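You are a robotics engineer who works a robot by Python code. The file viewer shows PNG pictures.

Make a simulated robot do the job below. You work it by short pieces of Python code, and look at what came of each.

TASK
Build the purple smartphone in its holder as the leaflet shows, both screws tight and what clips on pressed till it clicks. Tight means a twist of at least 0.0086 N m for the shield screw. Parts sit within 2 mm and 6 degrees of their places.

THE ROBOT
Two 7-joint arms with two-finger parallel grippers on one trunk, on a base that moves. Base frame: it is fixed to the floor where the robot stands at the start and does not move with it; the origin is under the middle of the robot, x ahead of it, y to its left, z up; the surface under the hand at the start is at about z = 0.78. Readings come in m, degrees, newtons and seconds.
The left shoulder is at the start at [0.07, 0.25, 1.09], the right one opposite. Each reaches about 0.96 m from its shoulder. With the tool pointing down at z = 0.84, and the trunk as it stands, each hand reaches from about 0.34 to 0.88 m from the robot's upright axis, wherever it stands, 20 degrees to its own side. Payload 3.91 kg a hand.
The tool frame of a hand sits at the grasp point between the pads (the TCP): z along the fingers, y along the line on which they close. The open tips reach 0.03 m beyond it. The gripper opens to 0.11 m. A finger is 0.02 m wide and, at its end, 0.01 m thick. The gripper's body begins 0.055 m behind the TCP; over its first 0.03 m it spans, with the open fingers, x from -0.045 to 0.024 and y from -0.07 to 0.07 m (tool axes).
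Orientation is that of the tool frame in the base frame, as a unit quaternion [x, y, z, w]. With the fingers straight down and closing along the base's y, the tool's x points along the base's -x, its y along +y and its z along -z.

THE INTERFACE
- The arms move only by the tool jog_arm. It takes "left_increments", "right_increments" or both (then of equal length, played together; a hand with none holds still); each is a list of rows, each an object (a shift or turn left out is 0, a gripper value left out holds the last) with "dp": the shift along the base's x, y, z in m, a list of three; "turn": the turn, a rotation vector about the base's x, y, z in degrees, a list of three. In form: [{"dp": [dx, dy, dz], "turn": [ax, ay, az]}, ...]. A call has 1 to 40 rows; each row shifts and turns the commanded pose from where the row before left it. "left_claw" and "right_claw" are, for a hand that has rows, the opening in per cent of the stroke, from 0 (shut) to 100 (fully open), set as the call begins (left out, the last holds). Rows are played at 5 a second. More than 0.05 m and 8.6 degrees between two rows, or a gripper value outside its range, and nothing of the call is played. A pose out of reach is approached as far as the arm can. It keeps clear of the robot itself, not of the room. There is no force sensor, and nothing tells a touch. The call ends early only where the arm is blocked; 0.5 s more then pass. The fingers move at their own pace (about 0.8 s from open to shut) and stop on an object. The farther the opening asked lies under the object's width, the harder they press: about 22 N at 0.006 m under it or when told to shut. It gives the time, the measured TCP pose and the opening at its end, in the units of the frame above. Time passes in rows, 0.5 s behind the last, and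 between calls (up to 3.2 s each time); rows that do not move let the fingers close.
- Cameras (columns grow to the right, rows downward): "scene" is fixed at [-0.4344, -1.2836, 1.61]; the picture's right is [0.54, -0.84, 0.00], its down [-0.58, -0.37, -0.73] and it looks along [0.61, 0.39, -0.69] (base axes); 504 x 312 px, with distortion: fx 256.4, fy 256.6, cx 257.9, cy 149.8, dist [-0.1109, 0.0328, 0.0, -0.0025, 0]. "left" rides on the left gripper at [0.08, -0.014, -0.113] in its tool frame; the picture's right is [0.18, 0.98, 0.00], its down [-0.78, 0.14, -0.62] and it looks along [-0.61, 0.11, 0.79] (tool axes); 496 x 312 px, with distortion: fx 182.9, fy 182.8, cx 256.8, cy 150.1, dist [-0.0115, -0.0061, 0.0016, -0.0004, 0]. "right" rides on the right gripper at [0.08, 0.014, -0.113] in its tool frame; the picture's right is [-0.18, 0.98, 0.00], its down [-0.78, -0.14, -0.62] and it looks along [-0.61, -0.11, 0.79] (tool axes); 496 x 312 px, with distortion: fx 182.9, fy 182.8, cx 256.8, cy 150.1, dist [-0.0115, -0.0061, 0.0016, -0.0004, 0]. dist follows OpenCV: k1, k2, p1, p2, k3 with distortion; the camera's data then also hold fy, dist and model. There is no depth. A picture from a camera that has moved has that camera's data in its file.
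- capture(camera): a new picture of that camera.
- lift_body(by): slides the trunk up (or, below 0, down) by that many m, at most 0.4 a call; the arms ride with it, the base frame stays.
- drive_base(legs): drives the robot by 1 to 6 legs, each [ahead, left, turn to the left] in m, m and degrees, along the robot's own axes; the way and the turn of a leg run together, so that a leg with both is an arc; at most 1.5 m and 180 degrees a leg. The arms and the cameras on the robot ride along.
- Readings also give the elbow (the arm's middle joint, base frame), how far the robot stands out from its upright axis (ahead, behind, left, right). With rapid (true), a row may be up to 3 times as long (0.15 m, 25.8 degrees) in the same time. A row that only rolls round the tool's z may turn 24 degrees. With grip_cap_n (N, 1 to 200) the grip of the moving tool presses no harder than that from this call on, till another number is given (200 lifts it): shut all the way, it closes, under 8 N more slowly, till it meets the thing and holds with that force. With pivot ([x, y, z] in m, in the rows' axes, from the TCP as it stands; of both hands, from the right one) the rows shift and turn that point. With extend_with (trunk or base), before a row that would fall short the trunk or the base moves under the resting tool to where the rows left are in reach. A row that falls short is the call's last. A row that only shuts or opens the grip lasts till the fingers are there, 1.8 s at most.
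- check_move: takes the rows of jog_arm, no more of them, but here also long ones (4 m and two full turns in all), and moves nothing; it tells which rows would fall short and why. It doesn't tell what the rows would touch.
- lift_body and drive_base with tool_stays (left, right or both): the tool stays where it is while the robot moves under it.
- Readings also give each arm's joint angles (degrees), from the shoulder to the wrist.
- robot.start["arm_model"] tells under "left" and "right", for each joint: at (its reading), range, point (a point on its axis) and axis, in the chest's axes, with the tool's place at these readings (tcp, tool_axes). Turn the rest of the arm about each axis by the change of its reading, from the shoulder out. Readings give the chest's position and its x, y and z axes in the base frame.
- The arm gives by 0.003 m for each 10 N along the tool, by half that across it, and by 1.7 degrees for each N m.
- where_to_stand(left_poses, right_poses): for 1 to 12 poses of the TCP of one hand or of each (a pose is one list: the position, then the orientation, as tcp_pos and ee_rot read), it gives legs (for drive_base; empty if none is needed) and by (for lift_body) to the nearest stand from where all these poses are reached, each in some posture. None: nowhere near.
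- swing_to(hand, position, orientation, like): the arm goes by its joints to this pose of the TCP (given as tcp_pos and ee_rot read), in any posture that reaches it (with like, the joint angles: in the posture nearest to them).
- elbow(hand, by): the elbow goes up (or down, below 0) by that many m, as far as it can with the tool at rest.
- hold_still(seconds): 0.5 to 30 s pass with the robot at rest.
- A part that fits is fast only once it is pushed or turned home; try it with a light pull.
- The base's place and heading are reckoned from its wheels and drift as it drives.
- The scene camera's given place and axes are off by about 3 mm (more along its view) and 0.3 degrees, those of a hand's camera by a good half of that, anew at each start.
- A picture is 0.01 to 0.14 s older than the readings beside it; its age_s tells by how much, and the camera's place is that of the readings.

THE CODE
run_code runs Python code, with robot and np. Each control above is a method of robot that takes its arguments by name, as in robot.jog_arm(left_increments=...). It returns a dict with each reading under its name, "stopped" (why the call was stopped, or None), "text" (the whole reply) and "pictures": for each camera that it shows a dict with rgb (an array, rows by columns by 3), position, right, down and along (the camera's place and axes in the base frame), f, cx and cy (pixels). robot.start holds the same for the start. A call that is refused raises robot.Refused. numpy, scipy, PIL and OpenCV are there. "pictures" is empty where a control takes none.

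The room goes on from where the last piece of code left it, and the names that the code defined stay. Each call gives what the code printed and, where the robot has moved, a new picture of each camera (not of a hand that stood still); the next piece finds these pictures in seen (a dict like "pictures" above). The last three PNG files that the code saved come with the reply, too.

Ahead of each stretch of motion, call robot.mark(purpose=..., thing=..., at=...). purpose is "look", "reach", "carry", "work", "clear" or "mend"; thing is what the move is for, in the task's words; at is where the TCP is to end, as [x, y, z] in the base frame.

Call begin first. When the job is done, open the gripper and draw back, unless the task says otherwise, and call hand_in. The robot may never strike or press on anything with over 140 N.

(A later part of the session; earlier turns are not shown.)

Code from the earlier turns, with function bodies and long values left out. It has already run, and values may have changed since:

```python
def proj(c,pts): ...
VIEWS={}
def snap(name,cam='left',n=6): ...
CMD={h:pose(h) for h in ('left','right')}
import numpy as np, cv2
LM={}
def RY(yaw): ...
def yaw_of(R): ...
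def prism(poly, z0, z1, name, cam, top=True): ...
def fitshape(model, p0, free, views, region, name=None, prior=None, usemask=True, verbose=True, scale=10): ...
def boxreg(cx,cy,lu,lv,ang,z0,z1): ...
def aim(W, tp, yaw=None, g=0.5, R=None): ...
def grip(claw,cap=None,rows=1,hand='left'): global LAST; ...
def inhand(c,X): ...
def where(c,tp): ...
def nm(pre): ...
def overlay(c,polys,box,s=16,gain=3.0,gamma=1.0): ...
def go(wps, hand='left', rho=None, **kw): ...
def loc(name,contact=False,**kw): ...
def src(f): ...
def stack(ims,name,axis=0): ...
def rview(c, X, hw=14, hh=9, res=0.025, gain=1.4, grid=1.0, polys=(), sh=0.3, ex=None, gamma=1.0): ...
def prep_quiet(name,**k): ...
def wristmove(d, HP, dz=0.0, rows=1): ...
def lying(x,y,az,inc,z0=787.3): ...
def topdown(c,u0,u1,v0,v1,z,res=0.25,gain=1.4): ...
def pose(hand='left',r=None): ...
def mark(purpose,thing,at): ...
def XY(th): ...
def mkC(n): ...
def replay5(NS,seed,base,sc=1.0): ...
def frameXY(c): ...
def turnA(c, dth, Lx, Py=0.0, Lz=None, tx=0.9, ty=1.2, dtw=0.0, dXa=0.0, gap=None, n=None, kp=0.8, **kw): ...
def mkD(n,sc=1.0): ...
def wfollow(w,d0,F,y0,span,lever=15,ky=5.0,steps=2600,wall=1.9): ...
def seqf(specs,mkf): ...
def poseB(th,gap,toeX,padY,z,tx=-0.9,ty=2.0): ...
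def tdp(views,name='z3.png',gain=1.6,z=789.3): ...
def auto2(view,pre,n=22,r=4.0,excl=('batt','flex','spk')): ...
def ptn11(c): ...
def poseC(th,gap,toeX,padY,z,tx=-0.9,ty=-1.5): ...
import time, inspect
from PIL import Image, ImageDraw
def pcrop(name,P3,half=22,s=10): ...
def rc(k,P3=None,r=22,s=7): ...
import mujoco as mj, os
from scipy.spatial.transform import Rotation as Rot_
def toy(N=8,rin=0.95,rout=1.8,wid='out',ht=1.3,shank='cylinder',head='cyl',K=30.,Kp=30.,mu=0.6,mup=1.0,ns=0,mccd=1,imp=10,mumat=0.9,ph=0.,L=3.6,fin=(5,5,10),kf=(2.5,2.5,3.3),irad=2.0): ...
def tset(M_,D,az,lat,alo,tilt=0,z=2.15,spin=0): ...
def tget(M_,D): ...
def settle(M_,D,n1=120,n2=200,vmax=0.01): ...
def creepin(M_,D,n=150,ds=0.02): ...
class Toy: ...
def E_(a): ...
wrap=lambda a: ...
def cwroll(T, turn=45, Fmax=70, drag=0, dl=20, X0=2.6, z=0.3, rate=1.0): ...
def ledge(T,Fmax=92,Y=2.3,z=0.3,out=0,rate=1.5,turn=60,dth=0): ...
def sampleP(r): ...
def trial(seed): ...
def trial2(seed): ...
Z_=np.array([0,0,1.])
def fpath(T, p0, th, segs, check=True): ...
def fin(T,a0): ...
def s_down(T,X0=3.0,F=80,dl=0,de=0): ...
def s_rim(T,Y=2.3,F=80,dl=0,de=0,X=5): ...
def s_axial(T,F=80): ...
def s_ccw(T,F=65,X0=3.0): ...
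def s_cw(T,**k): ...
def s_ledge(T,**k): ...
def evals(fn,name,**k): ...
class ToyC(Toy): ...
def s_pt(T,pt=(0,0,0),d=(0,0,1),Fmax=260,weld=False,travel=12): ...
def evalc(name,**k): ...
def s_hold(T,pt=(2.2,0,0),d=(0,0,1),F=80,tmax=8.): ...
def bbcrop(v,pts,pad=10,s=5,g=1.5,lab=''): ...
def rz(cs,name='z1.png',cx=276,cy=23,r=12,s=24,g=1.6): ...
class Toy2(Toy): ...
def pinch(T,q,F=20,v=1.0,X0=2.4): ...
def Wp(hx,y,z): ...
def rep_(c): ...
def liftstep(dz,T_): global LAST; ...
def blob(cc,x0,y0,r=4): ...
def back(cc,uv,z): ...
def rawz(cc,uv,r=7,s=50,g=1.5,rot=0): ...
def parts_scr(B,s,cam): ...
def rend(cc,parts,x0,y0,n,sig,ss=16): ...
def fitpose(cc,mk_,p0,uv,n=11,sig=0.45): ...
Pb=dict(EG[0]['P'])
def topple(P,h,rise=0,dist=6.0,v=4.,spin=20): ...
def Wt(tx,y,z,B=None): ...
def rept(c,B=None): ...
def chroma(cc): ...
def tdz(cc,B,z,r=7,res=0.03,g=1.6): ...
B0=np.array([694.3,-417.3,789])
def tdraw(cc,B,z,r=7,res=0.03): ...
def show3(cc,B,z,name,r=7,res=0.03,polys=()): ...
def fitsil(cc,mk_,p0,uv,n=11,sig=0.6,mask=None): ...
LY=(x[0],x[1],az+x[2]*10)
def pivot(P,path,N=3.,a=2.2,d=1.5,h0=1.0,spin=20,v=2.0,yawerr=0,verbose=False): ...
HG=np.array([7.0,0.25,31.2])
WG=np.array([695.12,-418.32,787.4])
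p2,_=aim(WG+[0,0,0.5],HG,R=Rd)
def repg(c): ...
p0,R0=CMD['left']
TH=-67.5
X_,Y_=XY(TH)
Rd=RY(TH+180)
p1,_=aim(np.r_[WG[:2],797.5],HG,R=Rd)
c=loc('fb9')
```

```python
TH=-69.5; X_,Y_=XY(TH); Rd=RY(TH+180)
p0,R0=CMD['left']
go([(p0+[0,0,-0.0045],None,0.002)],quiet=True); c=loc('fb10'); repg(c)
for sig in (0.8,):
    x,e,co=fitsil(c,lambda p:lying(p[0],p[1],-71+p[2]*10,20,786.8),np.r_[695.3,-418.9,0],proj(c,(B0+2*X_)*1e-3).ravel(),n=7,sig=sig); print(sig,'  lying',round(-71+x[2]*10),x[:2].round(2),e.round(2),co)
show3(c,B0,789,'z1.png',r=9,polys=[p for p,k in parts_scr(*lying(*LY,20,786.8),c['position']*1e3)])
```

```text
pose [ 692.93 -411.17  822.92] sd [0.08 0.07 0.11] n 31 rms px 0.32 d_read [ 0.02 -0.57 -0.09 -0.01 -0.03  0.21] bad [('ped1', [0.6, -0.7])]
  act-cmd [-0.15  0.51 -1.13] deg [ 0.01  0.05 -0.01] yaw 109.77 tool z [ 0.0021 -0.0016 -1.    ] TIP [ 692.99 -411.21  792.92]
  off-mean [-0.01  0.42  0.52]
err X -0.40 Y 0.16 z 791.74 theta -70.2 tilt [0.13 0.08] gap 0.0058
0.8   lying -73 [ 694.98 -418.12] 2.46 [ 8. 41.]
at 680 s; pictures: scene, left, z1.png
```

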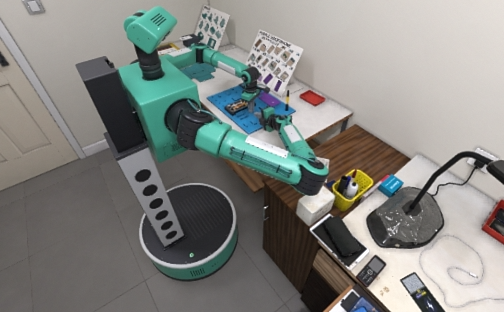

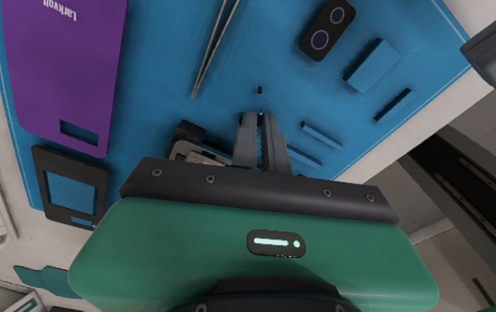

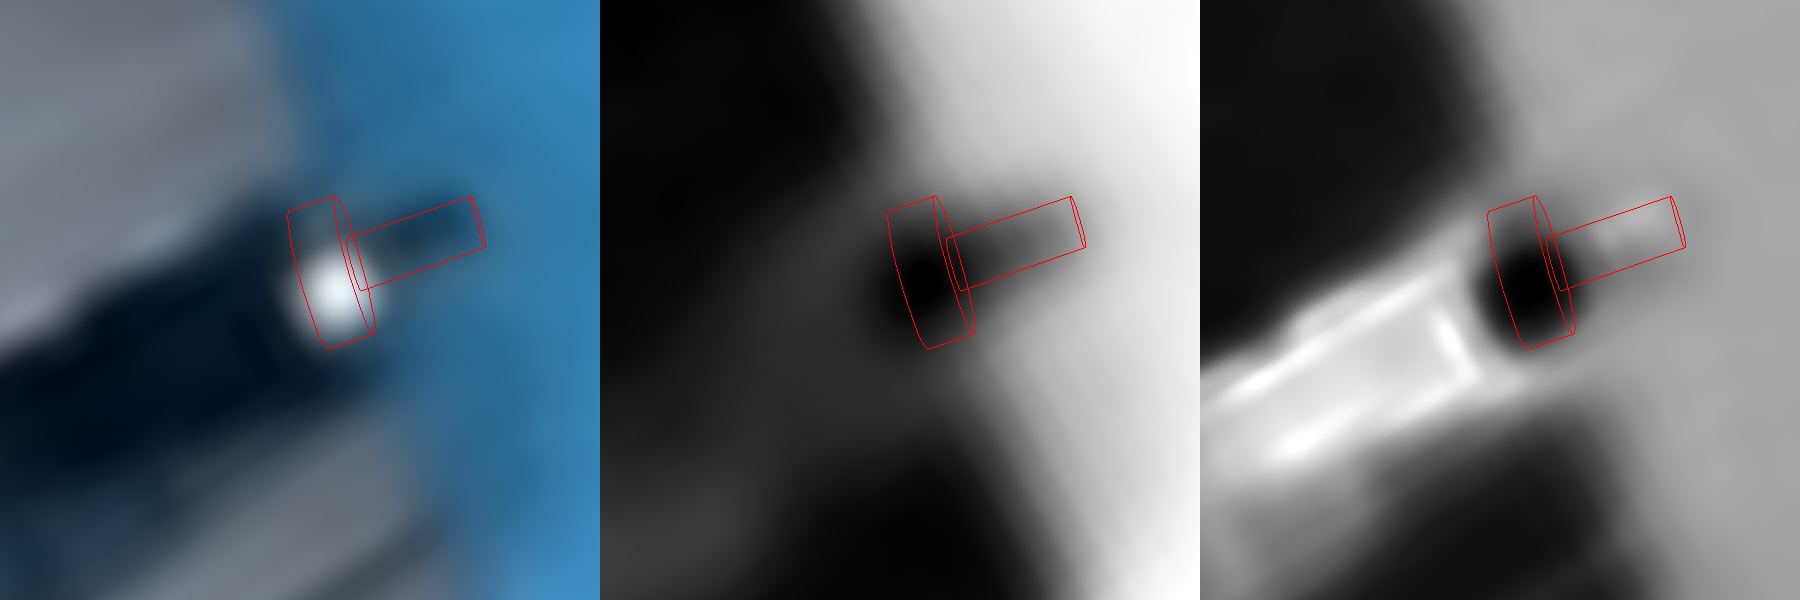

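```python
p0,R0=CMD['left']
go([(p0+(0.2*X_-0.15*Y_-4.3*Z_)*1e-3,None,0.0015)],quiet=True); c=loc('fb11',contact=True); repg(c)
show3(c,B0,789,'z1.png',r=9,polys=[p for p,k in parts_scr(*lying(*LY,20,786.8),c['position']*1e3)])
```

```text
pose [ 693.21 -411.24  819.66] sd [0.09 0.07 0.12] n 33 rms px 0.42 d_read [ 0.44 -1.08  0.34  0.04  0.11  0.21] bad [('ped1', [0.6, -0.8]), ('Afped2', [0.8, 0.8]), ('Adeco5', [0.7, 0.9]), ('Cshped2', [0.2, -0.8]), ('Cfped4', [0.7, 0.3])]
  act-cmd [0.36 0.16 1.04] deg [0.04 0.01 0.02] yaw 109.79 tool z [ 0.002  -0.0008 -1.    ] TIP [ 693.27 -411.27  789.66]
  off-mean [0.36 0.56 1.31]
err X -0.25 Y 0.40 z 788.47 theta -70.2 tilt [0.09 0.09] gap 0.0058
at 681 s; pictures: scene, left, z1.png
```

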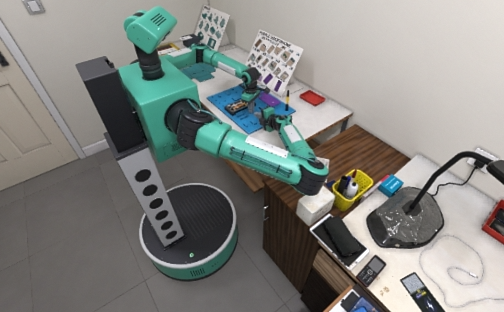

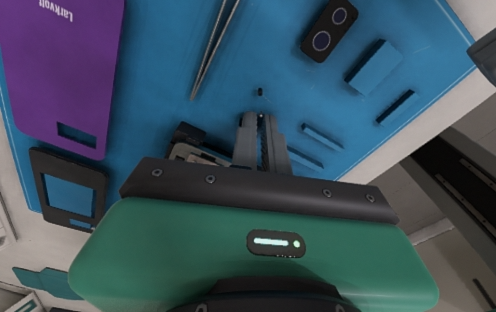

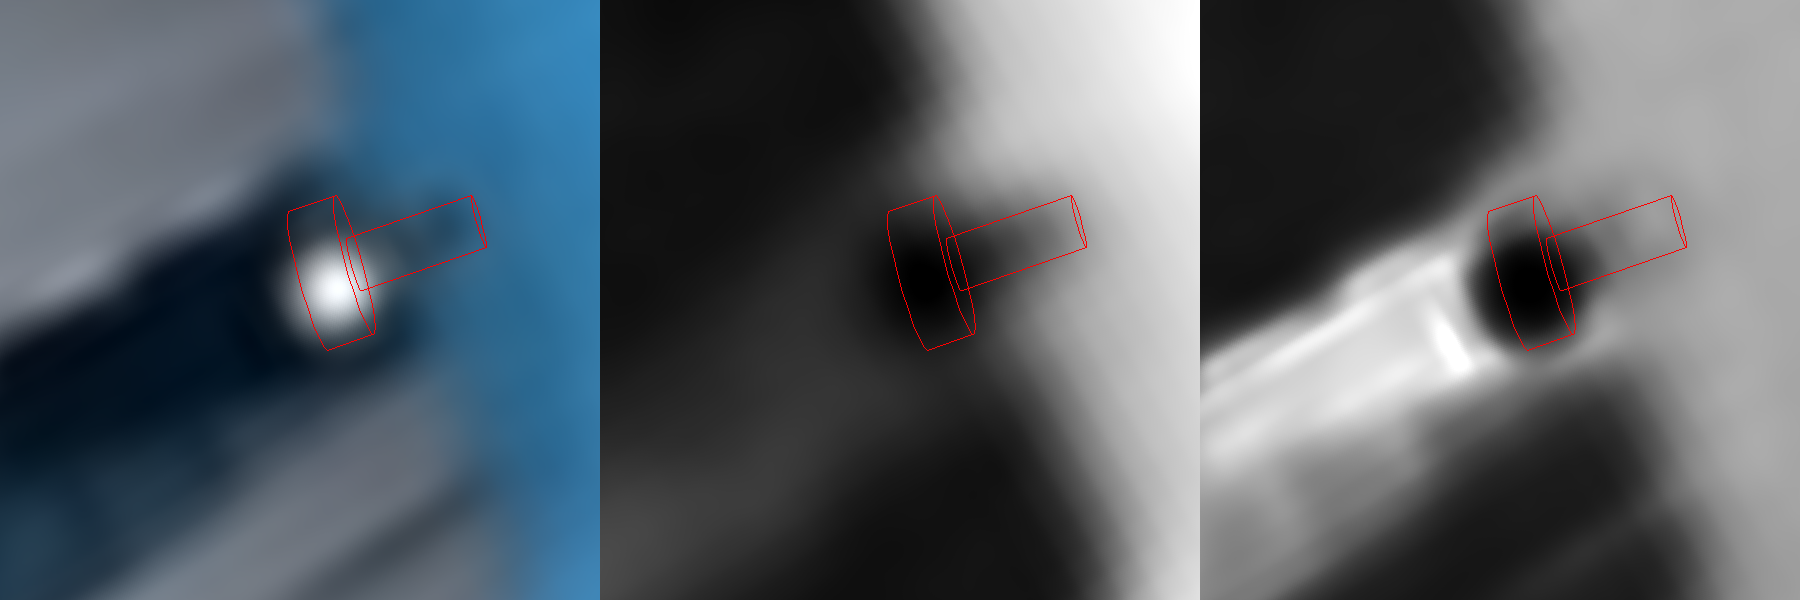

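```python
wristmove((0.3*X_-0.45*Y_)[:2],HG,dz=-0.8); c=loc('fb12',contact=True); repg(c)
```

```text
pose [ 693.25 -411.3   819.38] sd [0.09 0.07 0.11] n 33 rms px 0.45 d_read [ 0.43 -1.15  0.26  0.05  0.11  0.21] bad [('ped1', [0.5, -0.9]), ('Afped1', [0.7, 0.5]), ('Afped2', [0.8, 0.8]), ('Adeco5', [1.1, 1.6])]
  act-cmd [0.31 0.32 0.53] deg [ 0.13 -0.08  0.  ] yaw 109.79 tool z [ 0.0021 -0.0005 -1.    ] TIP [ 693.31 -411.31  789.38]
  off-mean [0.67 0.88 1.83]
err X -0.20 Y 0.42 z 788.19 theta -70.2 tilt [0.07 0.1 ] gap 0.0058
at 681 s; pictures: scene
```

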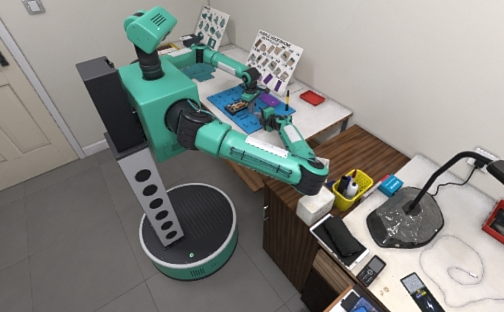

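```python
wristmove((0.15*X_-0.3*Y_)[:2],HG,dz=-0.45); c=loc('fb13',contact=True); repg(c)
```

```text
pose [ 692.66 -412.14  818.42] sd [0.08 0.06 0.1 ] n 32 rms px 0.45 d_read [ 0.13 -0.86 -0.36  0.03  0.03  0.19] bad [('ped1', [1.0, -0.4]), ('Adeco5', [1.0, 2.0]), ('Cshped3', [-0.9, -1.3])]
  act-cmd [-0.39 -0.63 -0.51] deg [ 0.04 -0.1  -0.03] yaw 109.76 tool z [ 0.0027 -0.001  -1.    ] TIP [ 692.74 -412.17  788.42]
  off-mean [0.27 0.25 1.32]
err X 0.40 Y -0.41 z 787.23 theta -70.2 tilt [0.11 0.13] gap 0.0058
at 681 s; pictures: scene
```

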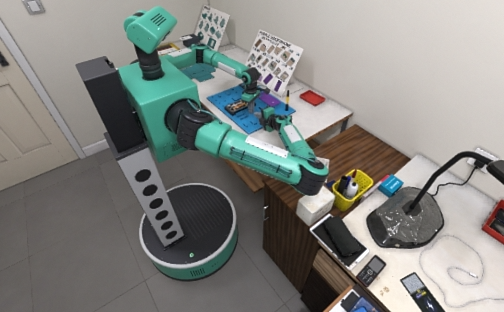

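```python
grip(2.2,200,rows=3); c=loc('fb14',contact=True); repg(c); HPOS=inhand(c,np.r_[WG[:2],789.04]); print(HPOS)
show3(c,B0,789,'z1.png',r=9,polys=[p for p,k in parts_scr(*lying(*LY,20,786.8),c['position']*1e3)])
```

```text
t=682.6 gap 0.0039 None
pose [ 692.36 -411.67  818.19] sd [0.08 0.06 0.11] n 32 rms px 0.45 d_read [ 0.57  0.07 -0.39  0.01  0.02  0.25] bad [('ped1', [1.1, -0.6]), ('Afped3', [0.2, 0.9]), ('Adeco5', [0.8, 1.4]), ('Bshped2', [1.1, 0.7])]
  act-cmd [-0.3   0.47 -0.23] deg [-0.16 -0.07 -0.06] yaw 109.70 tool z [ 0.004  -0.0038 -1.    ] TIP [ 692.48 -411.78  788.19]
  off-mean [-0.03  0.72  1.09]
err X -0.05 Y -0.53 z 787.02 theta -70.3 tilt [0.29 0.14] gap 0.0039
[ 7.05020385 -0.28568647 29.18592564]
at 683 s; pictures: scene, z1.png
```

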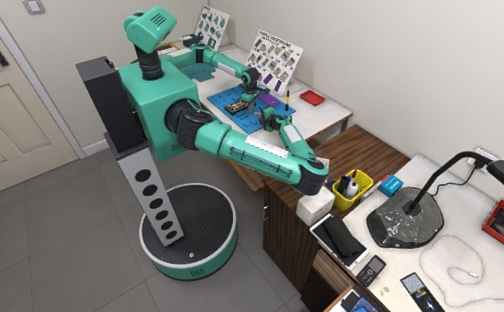

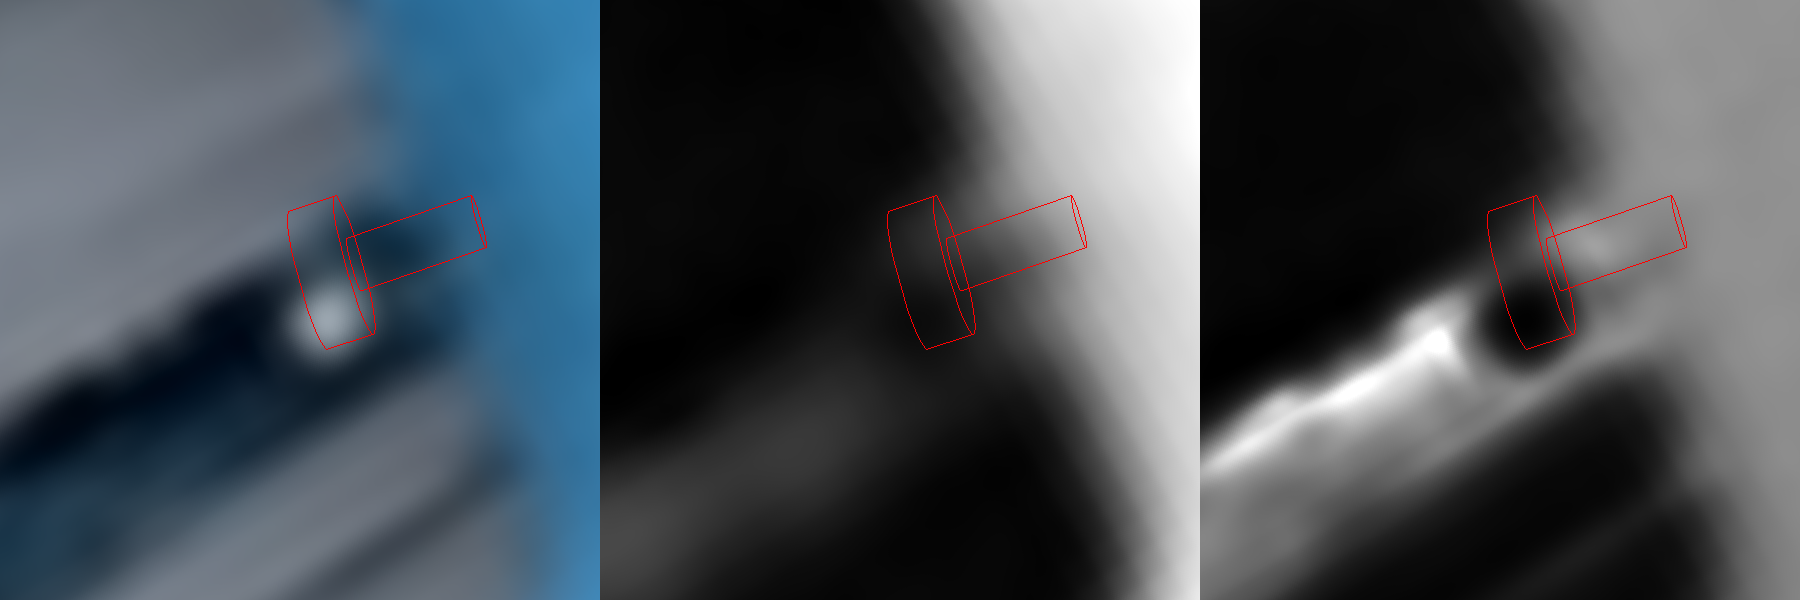

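```python
ims=[]
for k in ['fb1','cx1','an1','an9','cw1','fb14']:
    v=VIEWS[k]; im=topdown(v,598,618,-408,-388,794.8,res=0.045,gain=1.7); cv2.putText(im,k,(5,40),0,0.7,(0,255,0),2)
    Q=lambda x,y:(int((-388-y)/0.045),int((618-x)/0.045)); cv2.polylines(im,[np.array([Q(618,-395.5),Q(606,-395.5),Q(606,-401.3),Q(618,-401.3)])],False,(255,255,0),1); ims.append(im)
Image.fromarray(np.concatenate([np.concatenate(ims[:3],1),np.concatenate(ims[3:],1)],0)).save('z1.png')
print([(k,np.round(v['X'],1) if isinstance(v,dict) and 'X' in v else type(v)) for k,v in LM.items() if 'fped' in k][:30])
```

```text
[('Afped1', array([ 0.6, -0.4,  0.8])), ('Afped2', array([ 0.6, -0.4,  0.8])), ('Afped3', array([ 0.6, -0.4,  0.8])), ('Afped4', array([ 0.7, -0.4,  0.8])), ('Afped5', array([ 0.7, -0.4,  0.8])), ('Bfped1', array([ 0.7, -0.4,  0.8])), ('Bfped2', array([ 0.7, -0.4,  0.8])), ('Bfped3', array([ 0.6, -0.4,  0.8])), ('Bfped4', array([ 0.6, -0.4,  0.8])), ('Bfped5', array([ 0.6, -0.4,  0.8])), ('Cfped1', array([ 0.7, -0.4,  0.8])), ('Cfped2', array([ 0.7, -0.4,  0.8])), ('Cfped3', array([ 0.6, -0.4,  0.8])), ('Cfped4', array([ 0.6, -0.4,  0.8])), ('Cfped5', array([ 0.6, -0.4,  0.8]))]
at 683 s; pictures: z1.png
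```

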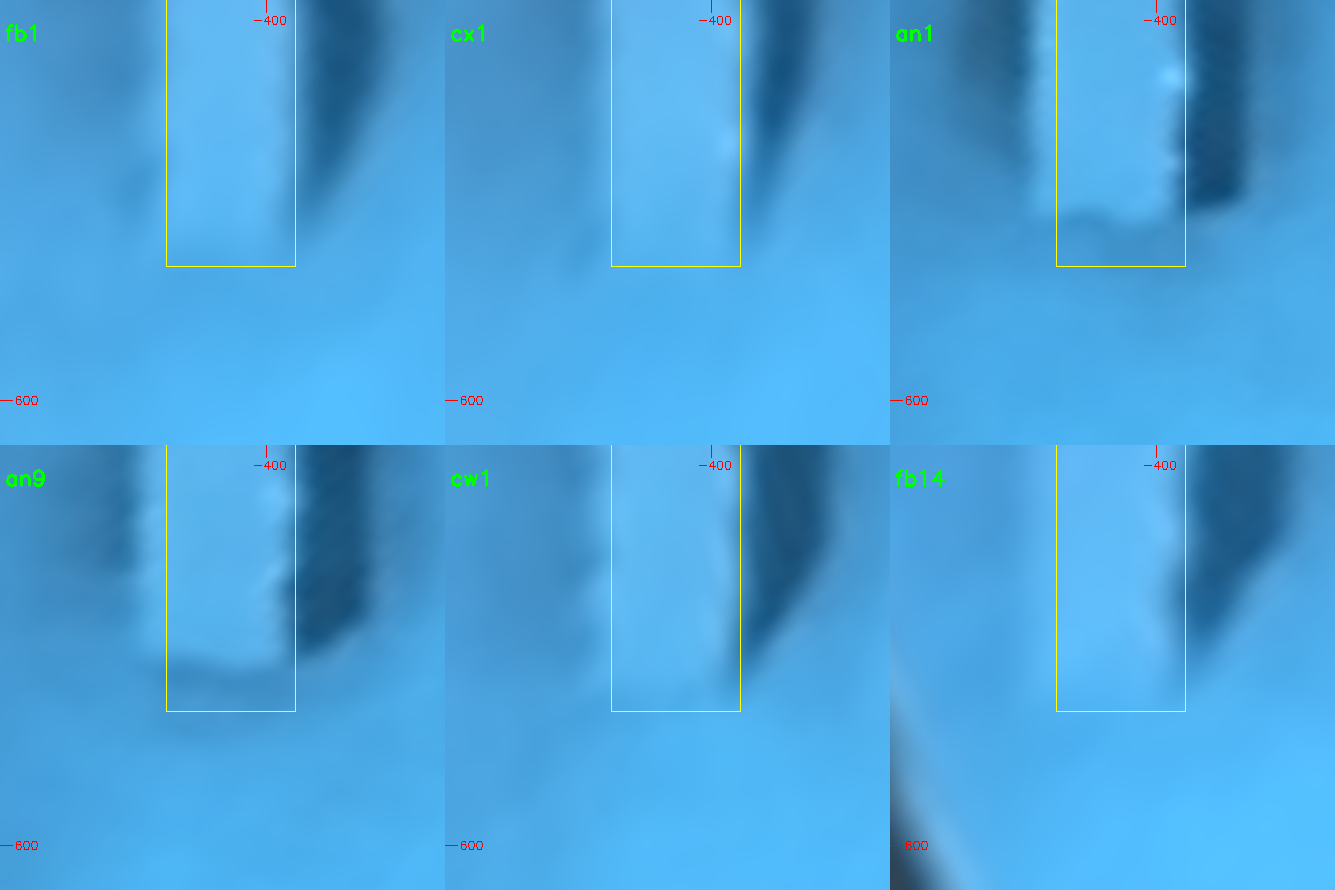

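```python
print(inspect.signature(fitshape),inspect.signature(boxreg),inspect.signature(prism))
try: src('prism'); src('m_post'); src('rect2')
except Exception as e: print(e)
def m_rail(p,cam,c=None):
    a=np.radians(p['ang']); R2=np.array([[np.cos(a),-np.sin(a)],[np.sin(a),np.cos(a)]]); C=np.array([632.,p['vc']])
    P=np.array([[p['u0']-632,-p['w']/2],[p['u1']-632,-p['w']/2],[p['u1']-632,p['w']/2],[p['u0']-632,p['w']/2]])@R2.T+C
    return prism(P,p['z0'],p['z'],'r',cam)
vs=[VIEWS[k] for k in ['fb1','cx1','an1','an9','cw1','fb7']]
print([np.round(v['position']*1e3) for v in vs])
for vc in (-398.2,-428.5):
    q=fitshape(m_rail,dict(u0=608,u1=657,vc=vc,w=6,ang=0,z0=786.8,z=795.3),['u0','u1','vc','w','ang','z0','z'],vs,boxreg(632,vc,58,14,0,786,797),'z1.png' if vc>-400 else 'z2.png')
    print(q)
```

```text
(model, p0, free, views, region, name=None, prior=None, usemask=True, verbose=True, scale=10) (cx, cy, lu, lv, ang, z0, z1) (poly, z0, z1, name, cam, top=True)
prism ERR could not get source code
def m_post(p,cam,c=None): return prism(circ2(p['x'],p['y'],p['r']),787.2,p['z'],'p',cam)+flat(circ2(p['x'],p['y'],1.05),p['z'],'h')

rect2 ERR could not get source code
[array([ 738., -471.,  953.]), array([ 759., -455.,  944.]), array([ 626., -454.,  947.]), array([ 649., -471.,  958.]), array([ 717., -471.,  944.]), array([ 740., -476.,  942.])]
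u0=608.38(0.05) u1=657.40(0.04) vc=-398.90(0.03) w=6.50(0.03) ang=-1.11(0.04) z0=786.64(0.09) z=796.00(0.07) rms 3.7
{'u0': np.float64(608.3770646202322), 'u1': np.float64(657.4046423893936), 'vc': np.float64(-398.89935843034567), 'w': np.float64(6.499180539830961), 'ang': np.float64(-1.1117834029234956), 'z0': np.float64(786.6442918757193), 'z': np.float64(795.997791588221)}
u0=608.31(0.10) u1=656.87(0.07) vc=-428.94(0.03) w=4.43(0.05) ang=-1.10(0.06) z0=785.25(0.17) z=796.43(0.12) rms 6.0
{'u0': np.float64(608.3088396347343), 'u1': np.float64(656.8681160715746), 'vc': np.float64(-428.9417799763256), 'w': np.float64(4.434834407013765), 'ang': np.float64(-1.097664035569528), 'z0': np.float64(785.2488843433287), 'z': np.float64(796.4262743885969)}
at 683 s; pictures: none, as the robot has not moved
```

```python
PV=np.array([7.05,0.25,29.2]); RU,RVv,RZ=608.4,-398.45,795.95
mark('mend','fallen screw: swivel it upright on the rail',np.array([595,-398.5,826])*1e-3)
p0,R0=CMD['left']
go([(p0+[0,0,0.005],None,0.002)],quiet=True); c=loc('fb15'); print('gap',c['gap'])
a=bbcrop(c,[where(c,PV)],pad=12,s=24,g=2.0)
if c['gap']>0.0033:
    TH=-1.0; X_,Y_=XY(TH); Rd=RY(TH+180)
    p0,R0=CMD['left']; p1,_=aim([RU-7.3,RVv,805.0],PV,R=Rd); p2,_=aim([RU-7.3,RVv,799.0],PV,R=Rd)
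    wps=[(p0+[0,0,0.013],None,0.008),(np.r_[(p0[:2]+p1[:2])/2+[0,-0.003],0.840],RY(150),0.025),(p1,Rd,0.025),(p2,Rd,0.004)]
    go(wps,check=True)
Image.fromarray(a).save('z1.png')
```

```text
pose [ 692.25 -413.51  821.87] sd [0.09 0.06 0.12] n 33 rms px 0.52 d_read [ 0.5  -0.4  -0.63 -0.01 -0.08  0.2 ] bad [('ped1', [0.2, -1.0]), ('Adeco5', [1.1, 2.1]), ('Bfped4', [-0.7, -0.9]), ('Bshped2', [1.0, 0.6]), ('Cshped3', [1.8, 0.2])]
  act-cmd [-0.11 -1.84 -1.32] deg [-0.03 -0.16 -0.03] yaw 109.67 tool z [ 0.0067 -0.0044 -1.    ] TIP [ 692.45 -413.64  791.87]
  off-mean [-0.13 -1.12 -0.24]
gap 0.0042
14 every row is in reach
at 684 s; pictures: scene, left, z1.png
```

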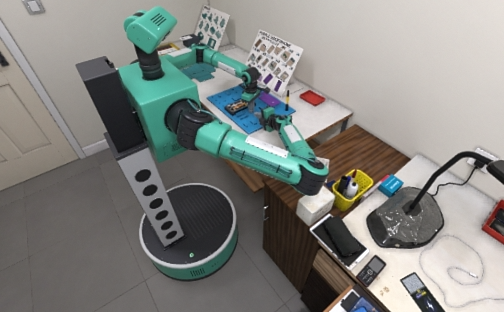

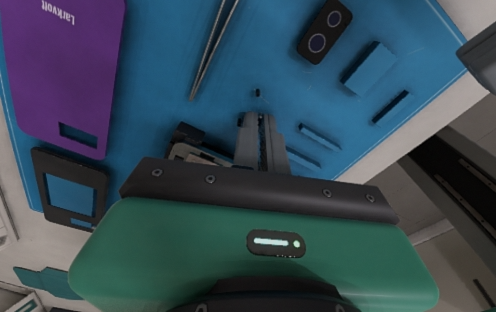

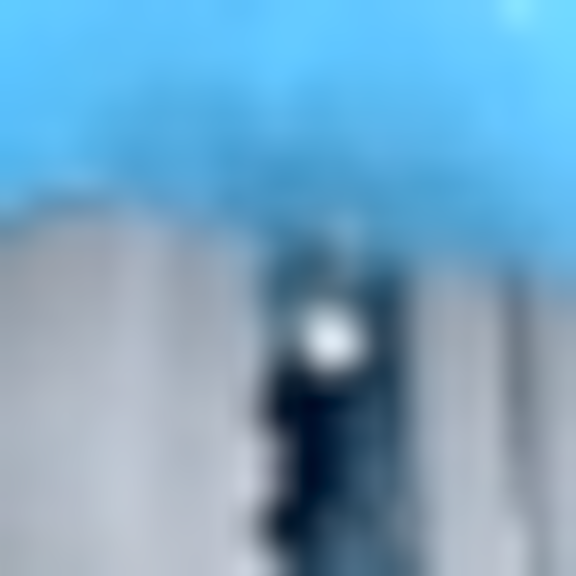

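```python
go(wps,rho=0.4); c=loc('pv1',search=0.004)
def repv(c):
    W=where(c,PV); print('pivot du %.2f dv %.2f dz %.2f'%(W[0]-RU,W[1]-RVv,W[2]-RZ),'theta %.1f'%((yaw_of(c['R'])%360)-180),'tilt',np.degrees([c['R'][:,2]@X_,c['R'][:,2]@Y_]).round(2),'gap',c['gap'],'off',c['off'].round(2))
repv(c)
def both(c,name='z1.png'):
    cr=snap(nm('R'),cam='right'); a=bbcrop(c,[where(c,PV)],pad=14,s=24,g=2.0)
    uv=proj(cr,where(c,PV)*1e-3).ravel(); x,y=np.round(uv).astype(int); b=cv2.resize(cr['f32'][y-14:y+14,x-14:x+14],None,fx=24,fy=24,interpolation=cv2.INTER_CUBIC); b=np.rot90(np.clip(255*(np.clip(b,0,255)/255)**0.8*1.8,0,255).astype(np.uint8),-1)
    h=min(a.shape[0],b.shape[0]); Image.fromarray(np.concatenate([a[:h],b[:h]],1)).save(name); return cr
cr=both(c)
```

```text
t=686.6 p [ 0.5942 -0.397   0.8294] err mm [0.1 1.1 1.2] deg [-0.04  0.23 -0.15] gap 0.0042 q [78.9, 30.0, -89.1, 122.9, -100.6, 91.2, 92.5]
pose [ 595.1  -396.81  829.43] sd [0.1  0.11 0.18] n 24 rms px 0.65 d_read [ 0.64  0.12  0.49  0.    0.   -0.28] bad [('ped2', [0.2, 1.8]), ('Aphone2', [-0.8, -0.5]), ('Aphone3', [-0.0, -1.0]), ('Aphone5', [-0.8, -0.9]), ('Aphone7', [0.9, 0.8]), ('Afped2', [-0.0, 0.9]), ('Bphone1', [1.2, 1.3]), ('Bshped1', [-1.0, 0.9]), ('Cshped2', [-0.7, 1.4]), ('Cfped4', [0.8, 0.2])]
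  act-cmd [1.04 1.27 1.23] deg [-0.08  0.2  -0.47] yaw 178.53 tool z [-0.0035 -0.0013 -1.    ] TIP [ 594.99 -396.85  799.43]
  off-mean [1.   0.82 1.14]
pivot du -6.36 dv 1.17 dz 4.26 theta -1.5 tilt [-0.2  -0.08] gap 0.0042 off [1.   0.82 1.14]
at 687 s; pictures: scene, left, z1.png
```

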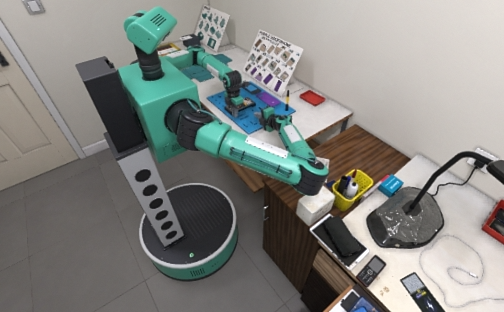

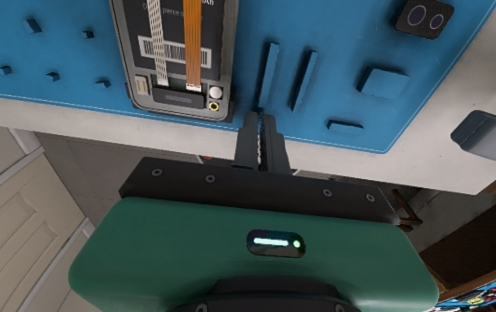

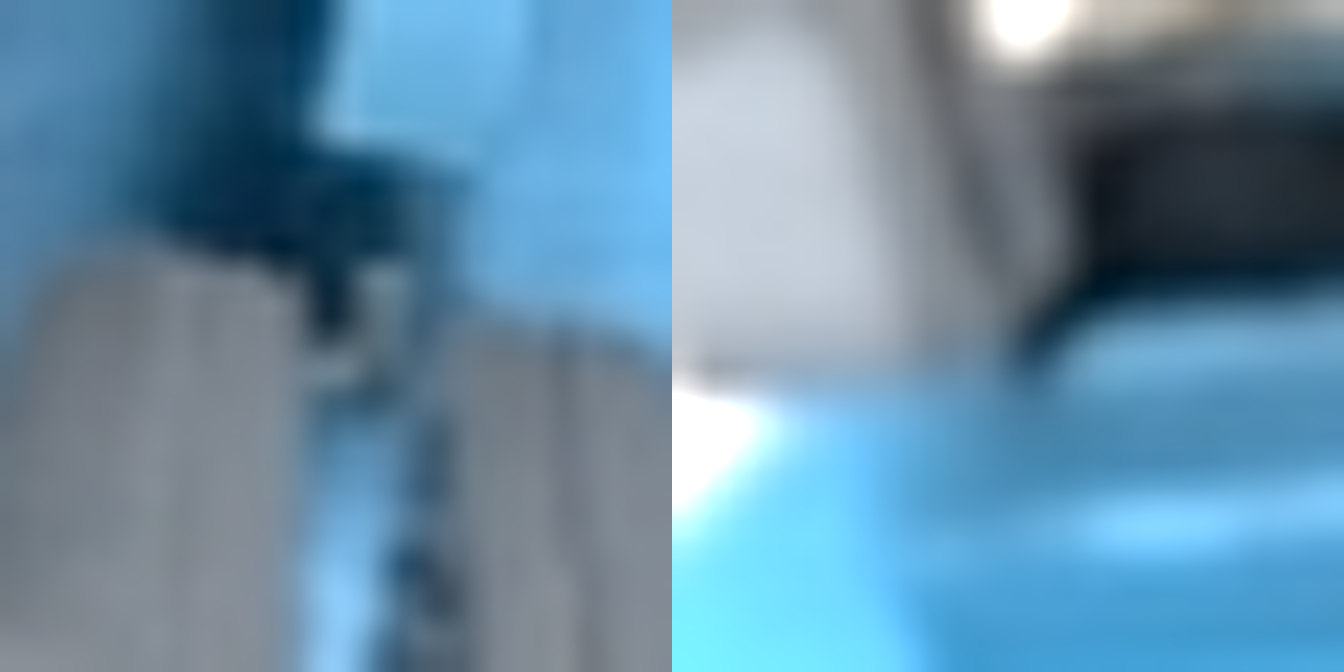

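```python
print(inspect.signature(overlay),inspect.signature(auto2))
def scrhand(c,phi,PV_=None,side=0):
    PV_=PV if PV_ is None else PV_
    s=c['R']@np.array([np.sin(np.radians(phi))*np.cos(np.radians(side)),np.sin(np.radians(side)),np.cos(np.radians(phi))*np.cos(np.radians(side))]); return where(c,PV_)+0.65*s,s
def hullp(c,P):
    uv=proj(c,P*1e-3); return P[cv2.convexHull(uv.astype(np.float32),returnPoints=False).ravel()]
def scrview(c,phis,name='z1.png',r=8,s=40,gain=2.2,extra=()):
    uv=proj(c,where(c,PV+[1,0,1])*1e-3).round().astype(int).ravel(); box=(uv[0]-r,uv[1]-r,uv[0]+r,uv[1]+r)
    rail=[(np.array([[RU+6,RVv+3.25,RZ],[RU,RVv+3.25,RZ],[RU,RVv-3.25,RZ],[RU+6,RVv-3.25,RZ]]),(255,255,0))]
    ims=[overlay(c,[],box,s=s,gain=gain,gamma=0.8)]
    for ph in phis:
        pl=[(hullp(c,P),(255,0,0)) for P,k in parts_scr(*scrhand(c,ph),c['position']*1e3) if k in('sk','side')]
        ims.append(overlay(c,pl+rail+list(extra),box,s=s,gain=gain,gamma=0.8))
    stack(ims,name,axis=1)
scrview(c,[70])
auto2(c,'D')
```

```text
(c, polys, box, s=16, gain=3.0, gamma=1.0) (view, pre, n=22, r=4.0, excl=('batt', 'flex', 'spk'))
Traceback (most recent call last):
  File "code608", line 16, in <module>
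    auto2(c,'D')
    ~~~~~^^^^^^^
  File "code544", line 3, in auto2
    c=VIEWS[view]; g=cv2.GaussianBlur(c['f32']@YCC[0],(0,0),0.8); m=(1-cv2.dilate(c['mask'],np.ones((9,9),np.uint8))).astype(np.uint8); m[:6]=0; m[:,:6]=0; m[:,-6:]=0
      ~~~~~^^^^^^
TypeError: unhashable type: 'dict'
at 687 s; pictures: z1.png
```

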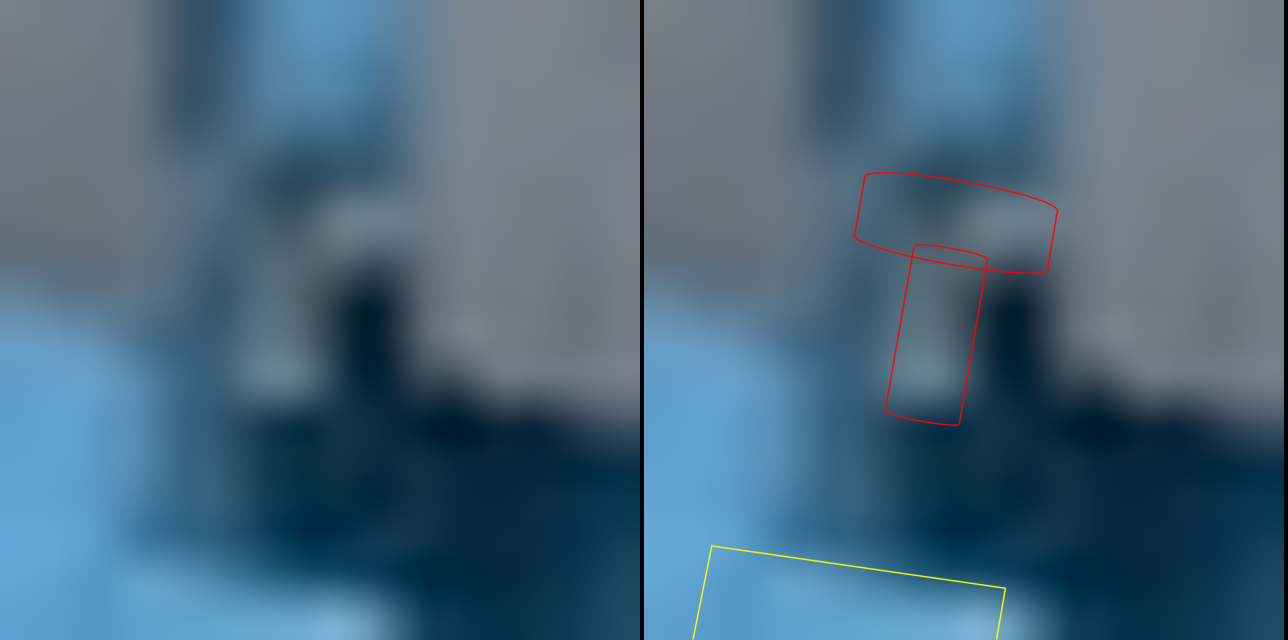

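```python
auto2('pv1','D')
PV=np.array([6.8,0.25,29.2]); RU=608.55
p0,R0=CMD['left']; W=where(c,PV); d=np.array([RU-5.3,RVv,RZ-0.3])-W; print(d)
go([(p0+d*1e-3,None,0.002)],quiet=True); c=loc('pv2',contact=True); repv(c); scrview(c,[70])
```

```text
auto {'phone': 6, 'shped': 3, 'fped': 4, 'deco': 4}
[ 1.46461391 -1.17584109 -4.55787467]
pose [ 595.88 -397.61  824.36] sd [0.07 0.07 0.14] n 36 rms px 0.56 d_read [ 1.02 -0.51 -0.71  0.   -0.01 -0.28] bad [('ped2', [0.0, 2.0]), ('Aphone2', [-1.0, -0.5]), ('Aphone3', [-0.0, -1.1]), ('Aphone5', [-1.0, -1.0]), ('Aphone7', [1.0, 0.8]), ('Aphone8', [0.8, 0.5]), ('Bphone1', [1.4, 1.3]), ('Bshped1', [-0.9, 1.0]), ('Cshped2', [-0.6, 1.5]), ('Dshped3', [-0.8, -0.6])]
  act-cmd [-0.68  0.38 -0.51] deg [ 0.03  0.03 -0.09] yaw 178.44 tool z [-0.004  -0.0008 -1.    ] TIP [ 595.76 -397.63  794.36]
  off-mean [0.29 1.2  0.44]
pivot du -5.99 dv 0.38 dz -0.82 theta -1.6 tilt [-0.23 -0.05] gap 0.0042 off [0.29 1.2  0.44]
at 688 s; pictures: scene, left, z1.png
```

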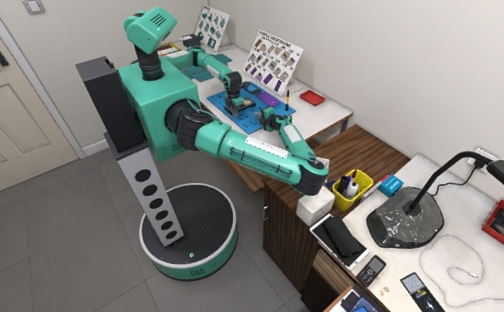

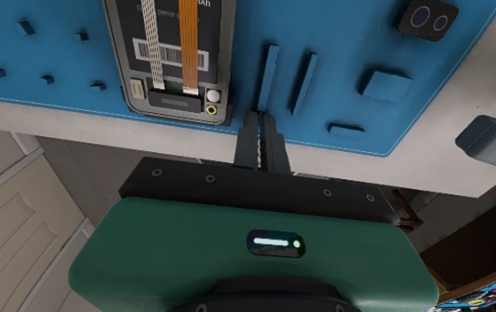

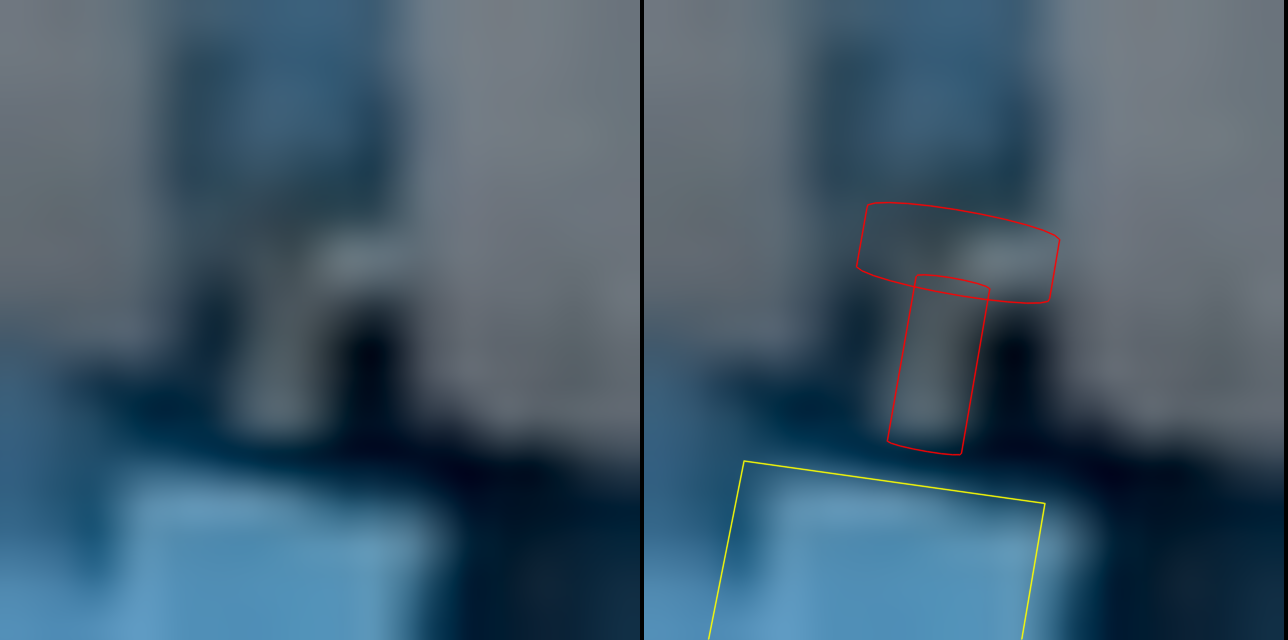

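```python
p0,R0=CMD['left']
go([(p0+np.array([2.2,0,0.1])*1e-3,None,0.001),(p0+np.array([2.6,0,1.2])*1e-3,None,0.0007)],quiet=True); c=prep_quiet('pv3',contact=True); repv(c); scrview(c,[70,50])
```

```text
pivot du -3.92 dv 0.15 dz 0.53 theta -1.6 tilt [-0.15 -0.03] gap 0.0043 off [-0.28  0.96  0.57]
at 689 s; pictures: scene, z1.png
```

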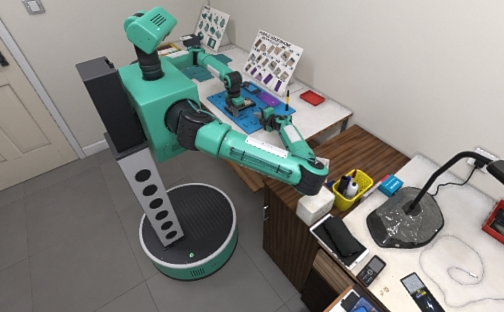

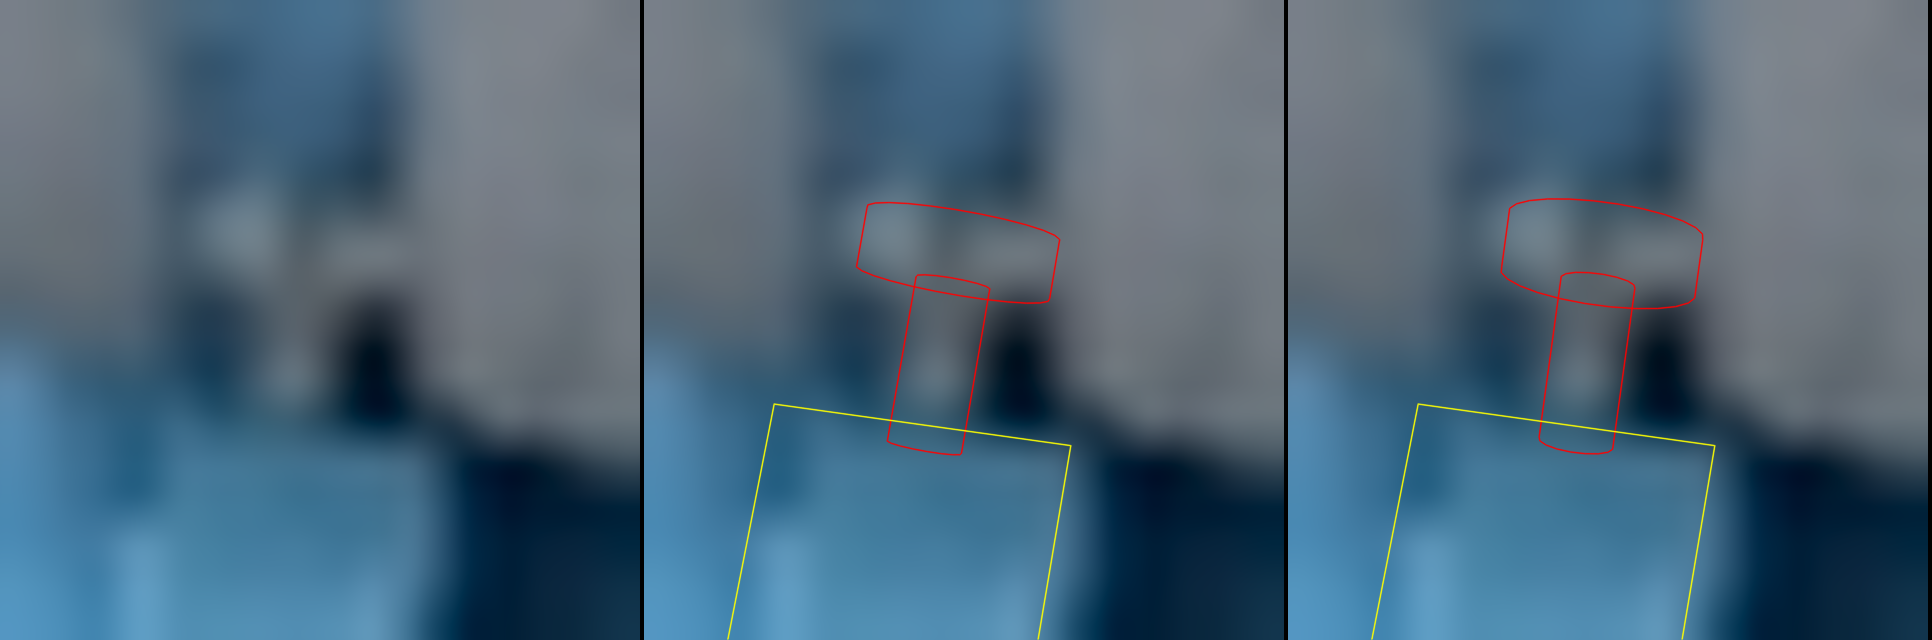

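```python
p0,R0=CMD['left']
go([(p0+np.array([0.55,0,0.8])*1e-3,None,0.0005),(p0+np.array([1.2,0,1.6])*1e-3,None,0.0005)],quiet=True); c=prep_quiet('pv4',contact=True); repv(c); scrview(c,[50,30])
```

```text
pivot du -1.63 dv 0.30 dz 2.86 theta -1.6 tilt [-0.24 -0.12] gap 0.0043 off [0.86 1.15 1.31]
at 690 s; pictures: scene, z1.png
```

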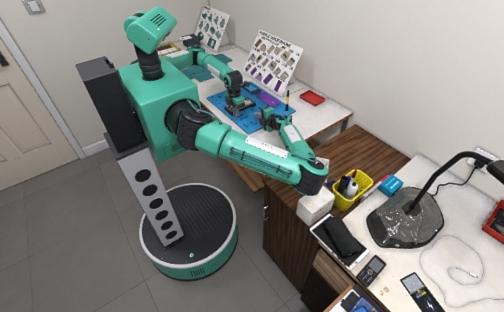

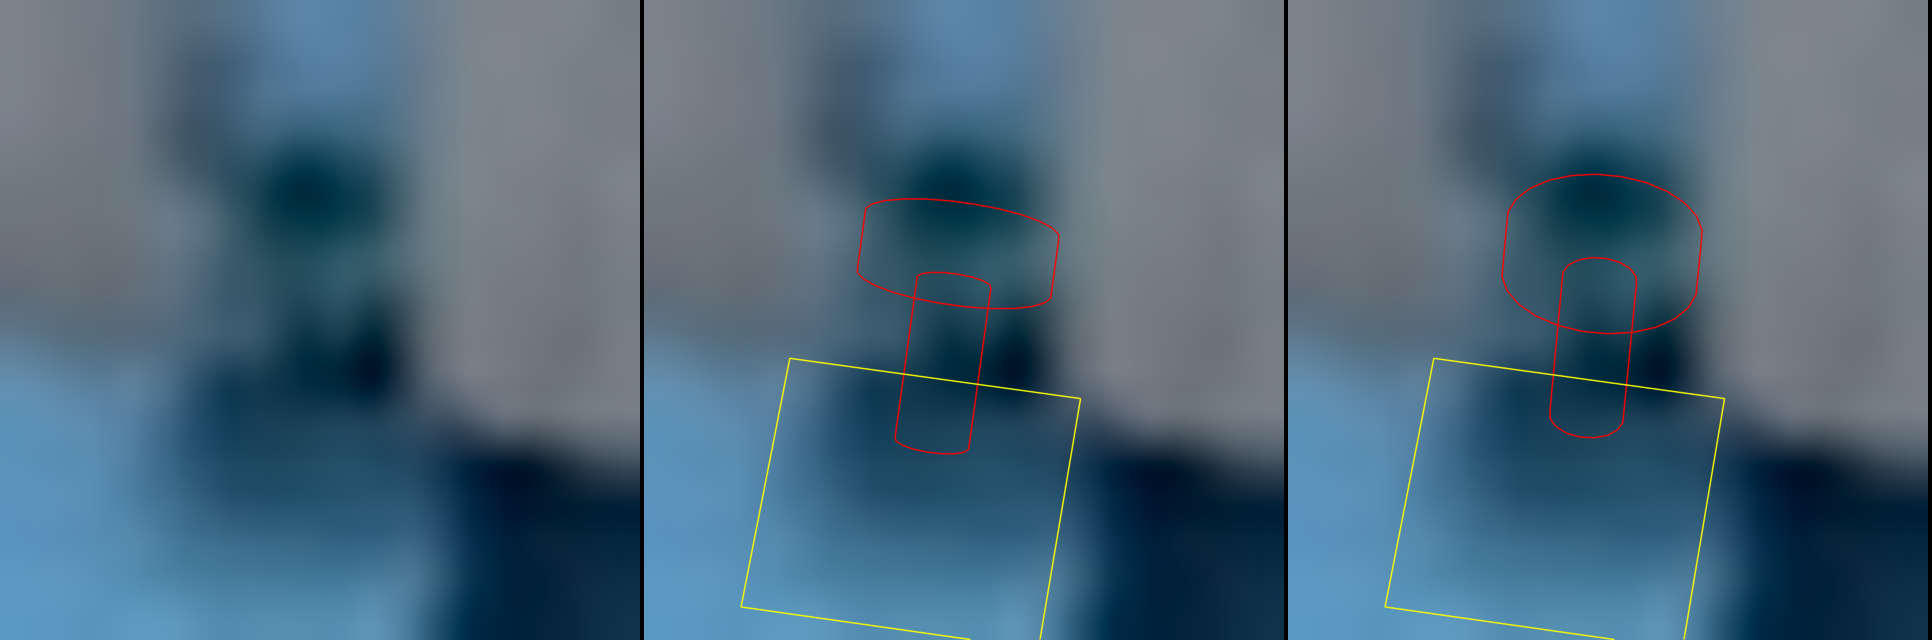

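```python
pr,Rr=pose('right'); print(pr,Rr.round(2))
box=np.array([[x,y,z] for x in (-45,24) for y in (-70,70) for z in (-55,-85)]); print((pr*1e3+box@Rr.T).round())
print(cr['position'],cr['along'])
PP=np.array([699,-562,888.]); Rp=RY(191)
pp,_=aim(PP,PV,R=Rp); print(pp, (pp*1e3+box@Rp.T).round()); print(proj(cr,PP*1e-3))
p0,R0=CMD['left']
wps=[(p0+[-0.0008,0,0.004],None,0.003),(p0+[0.004,0,0.025],None,0.012),(np.array([0.680,-0.44,0.912]),RY(186),0.04),(np.array([0.692,-0.51,0.917]),Rp,0.04),(pp,Rp,0.025)]
go(wps,check=True)
```

```text
[ 0.64009112 -0.54022812  0.8649    ] [[ 1.   -0.01  0.02]
 [-0.03 -0.26  0.96]
 [ 0.   -0.97 -0.26]]
[[ 594. -574.  947.]
 [ 593. -603.  955.]
 [ 593. -610.  812.]
 [ 593. -639.  820.]
 [ 663. -576.  947.]
 [ 662. -605.  955.]
 [ 662. -612.  812.]
 [ 662. -641.  820.]]
[ 0.71647563 -0.6562185   0.8812    ] [-0.58678986  0.80362724 -0.099     ]
[ 0.69227723 -0.56305209  0.9172    ] [[ 635. -503.  972.]
 [ 635. -503. 1002.]
 [ 661. -640.  972.]
 [ 661. -640. 1002.]
 [ 702. -490.  972.]
 [ 702. -490. 1002.]
 [ 729. -627.  972.]
 [ 729. -627. 1002.]]
[199.06447618  75.63044689]
12 every row is in reach
at 690 s; pictures: scene
```

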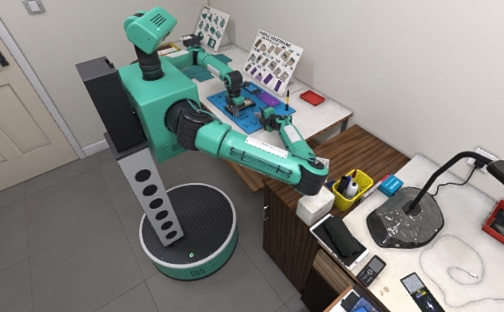

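```python
PP=np.array([700,-560,893.]); pp,_=aim(PP,PV,R=Rp)
mark('look','screw: measure its tip in the grip',pp)
wps=[(p0+[-0.0008,0,0.004],None,0.003),(p0+[0.004,0,0.025],None,0.012),(np.array([0.680,-0.44,0.915]),RY(186),0.04),(np.array([0.692,-0.51,0.922]),Rp,0.04),(pp,Rp,0.025)]
go(wps,hold=1)
cs=snap('sidechk',cam='right',n=12); pl,Rl=pose('left'); Wl=pl*1e3+Rl@PV; uv=proj(cs,Wl*1e-3).ravel(); print(Wl,uv)
x,y=np.round(uv).astype(int); b=cv2.resize(cs['f32'][y-30:y+30,x-30:x+30],None,fx=16,fy=16,interpolation=cv2.INTER_CUBIC); Image.fromarray(np.rot90(np.clip(255*(np.clip(b,0,255)/255)**0.8*1.3,0,255).astype(np.uint8),-1)).save('z1.png')
Image.fromarray(rview(cs,Wl,hw=22,hh=10,res=0.03,gain=1.4,ex=Rl[:,0])).save('z2.png')
```

```text
t=693.1 p [ 0.6927 -0.5617  0.9222] err mm [-0.6 -0.7 -0. ] deg [ 0.14 -0.08  0.43] gap 0.0042 q [88.0, 5.0, -83.6, 90.1, -92.3, 96.1, 97.5]
[ 699.46743591 -560.56622541  893.01228695] [188.27078553  76.76037469]
at 693 s; pictures: scene, left, z1.png, z2.png
```

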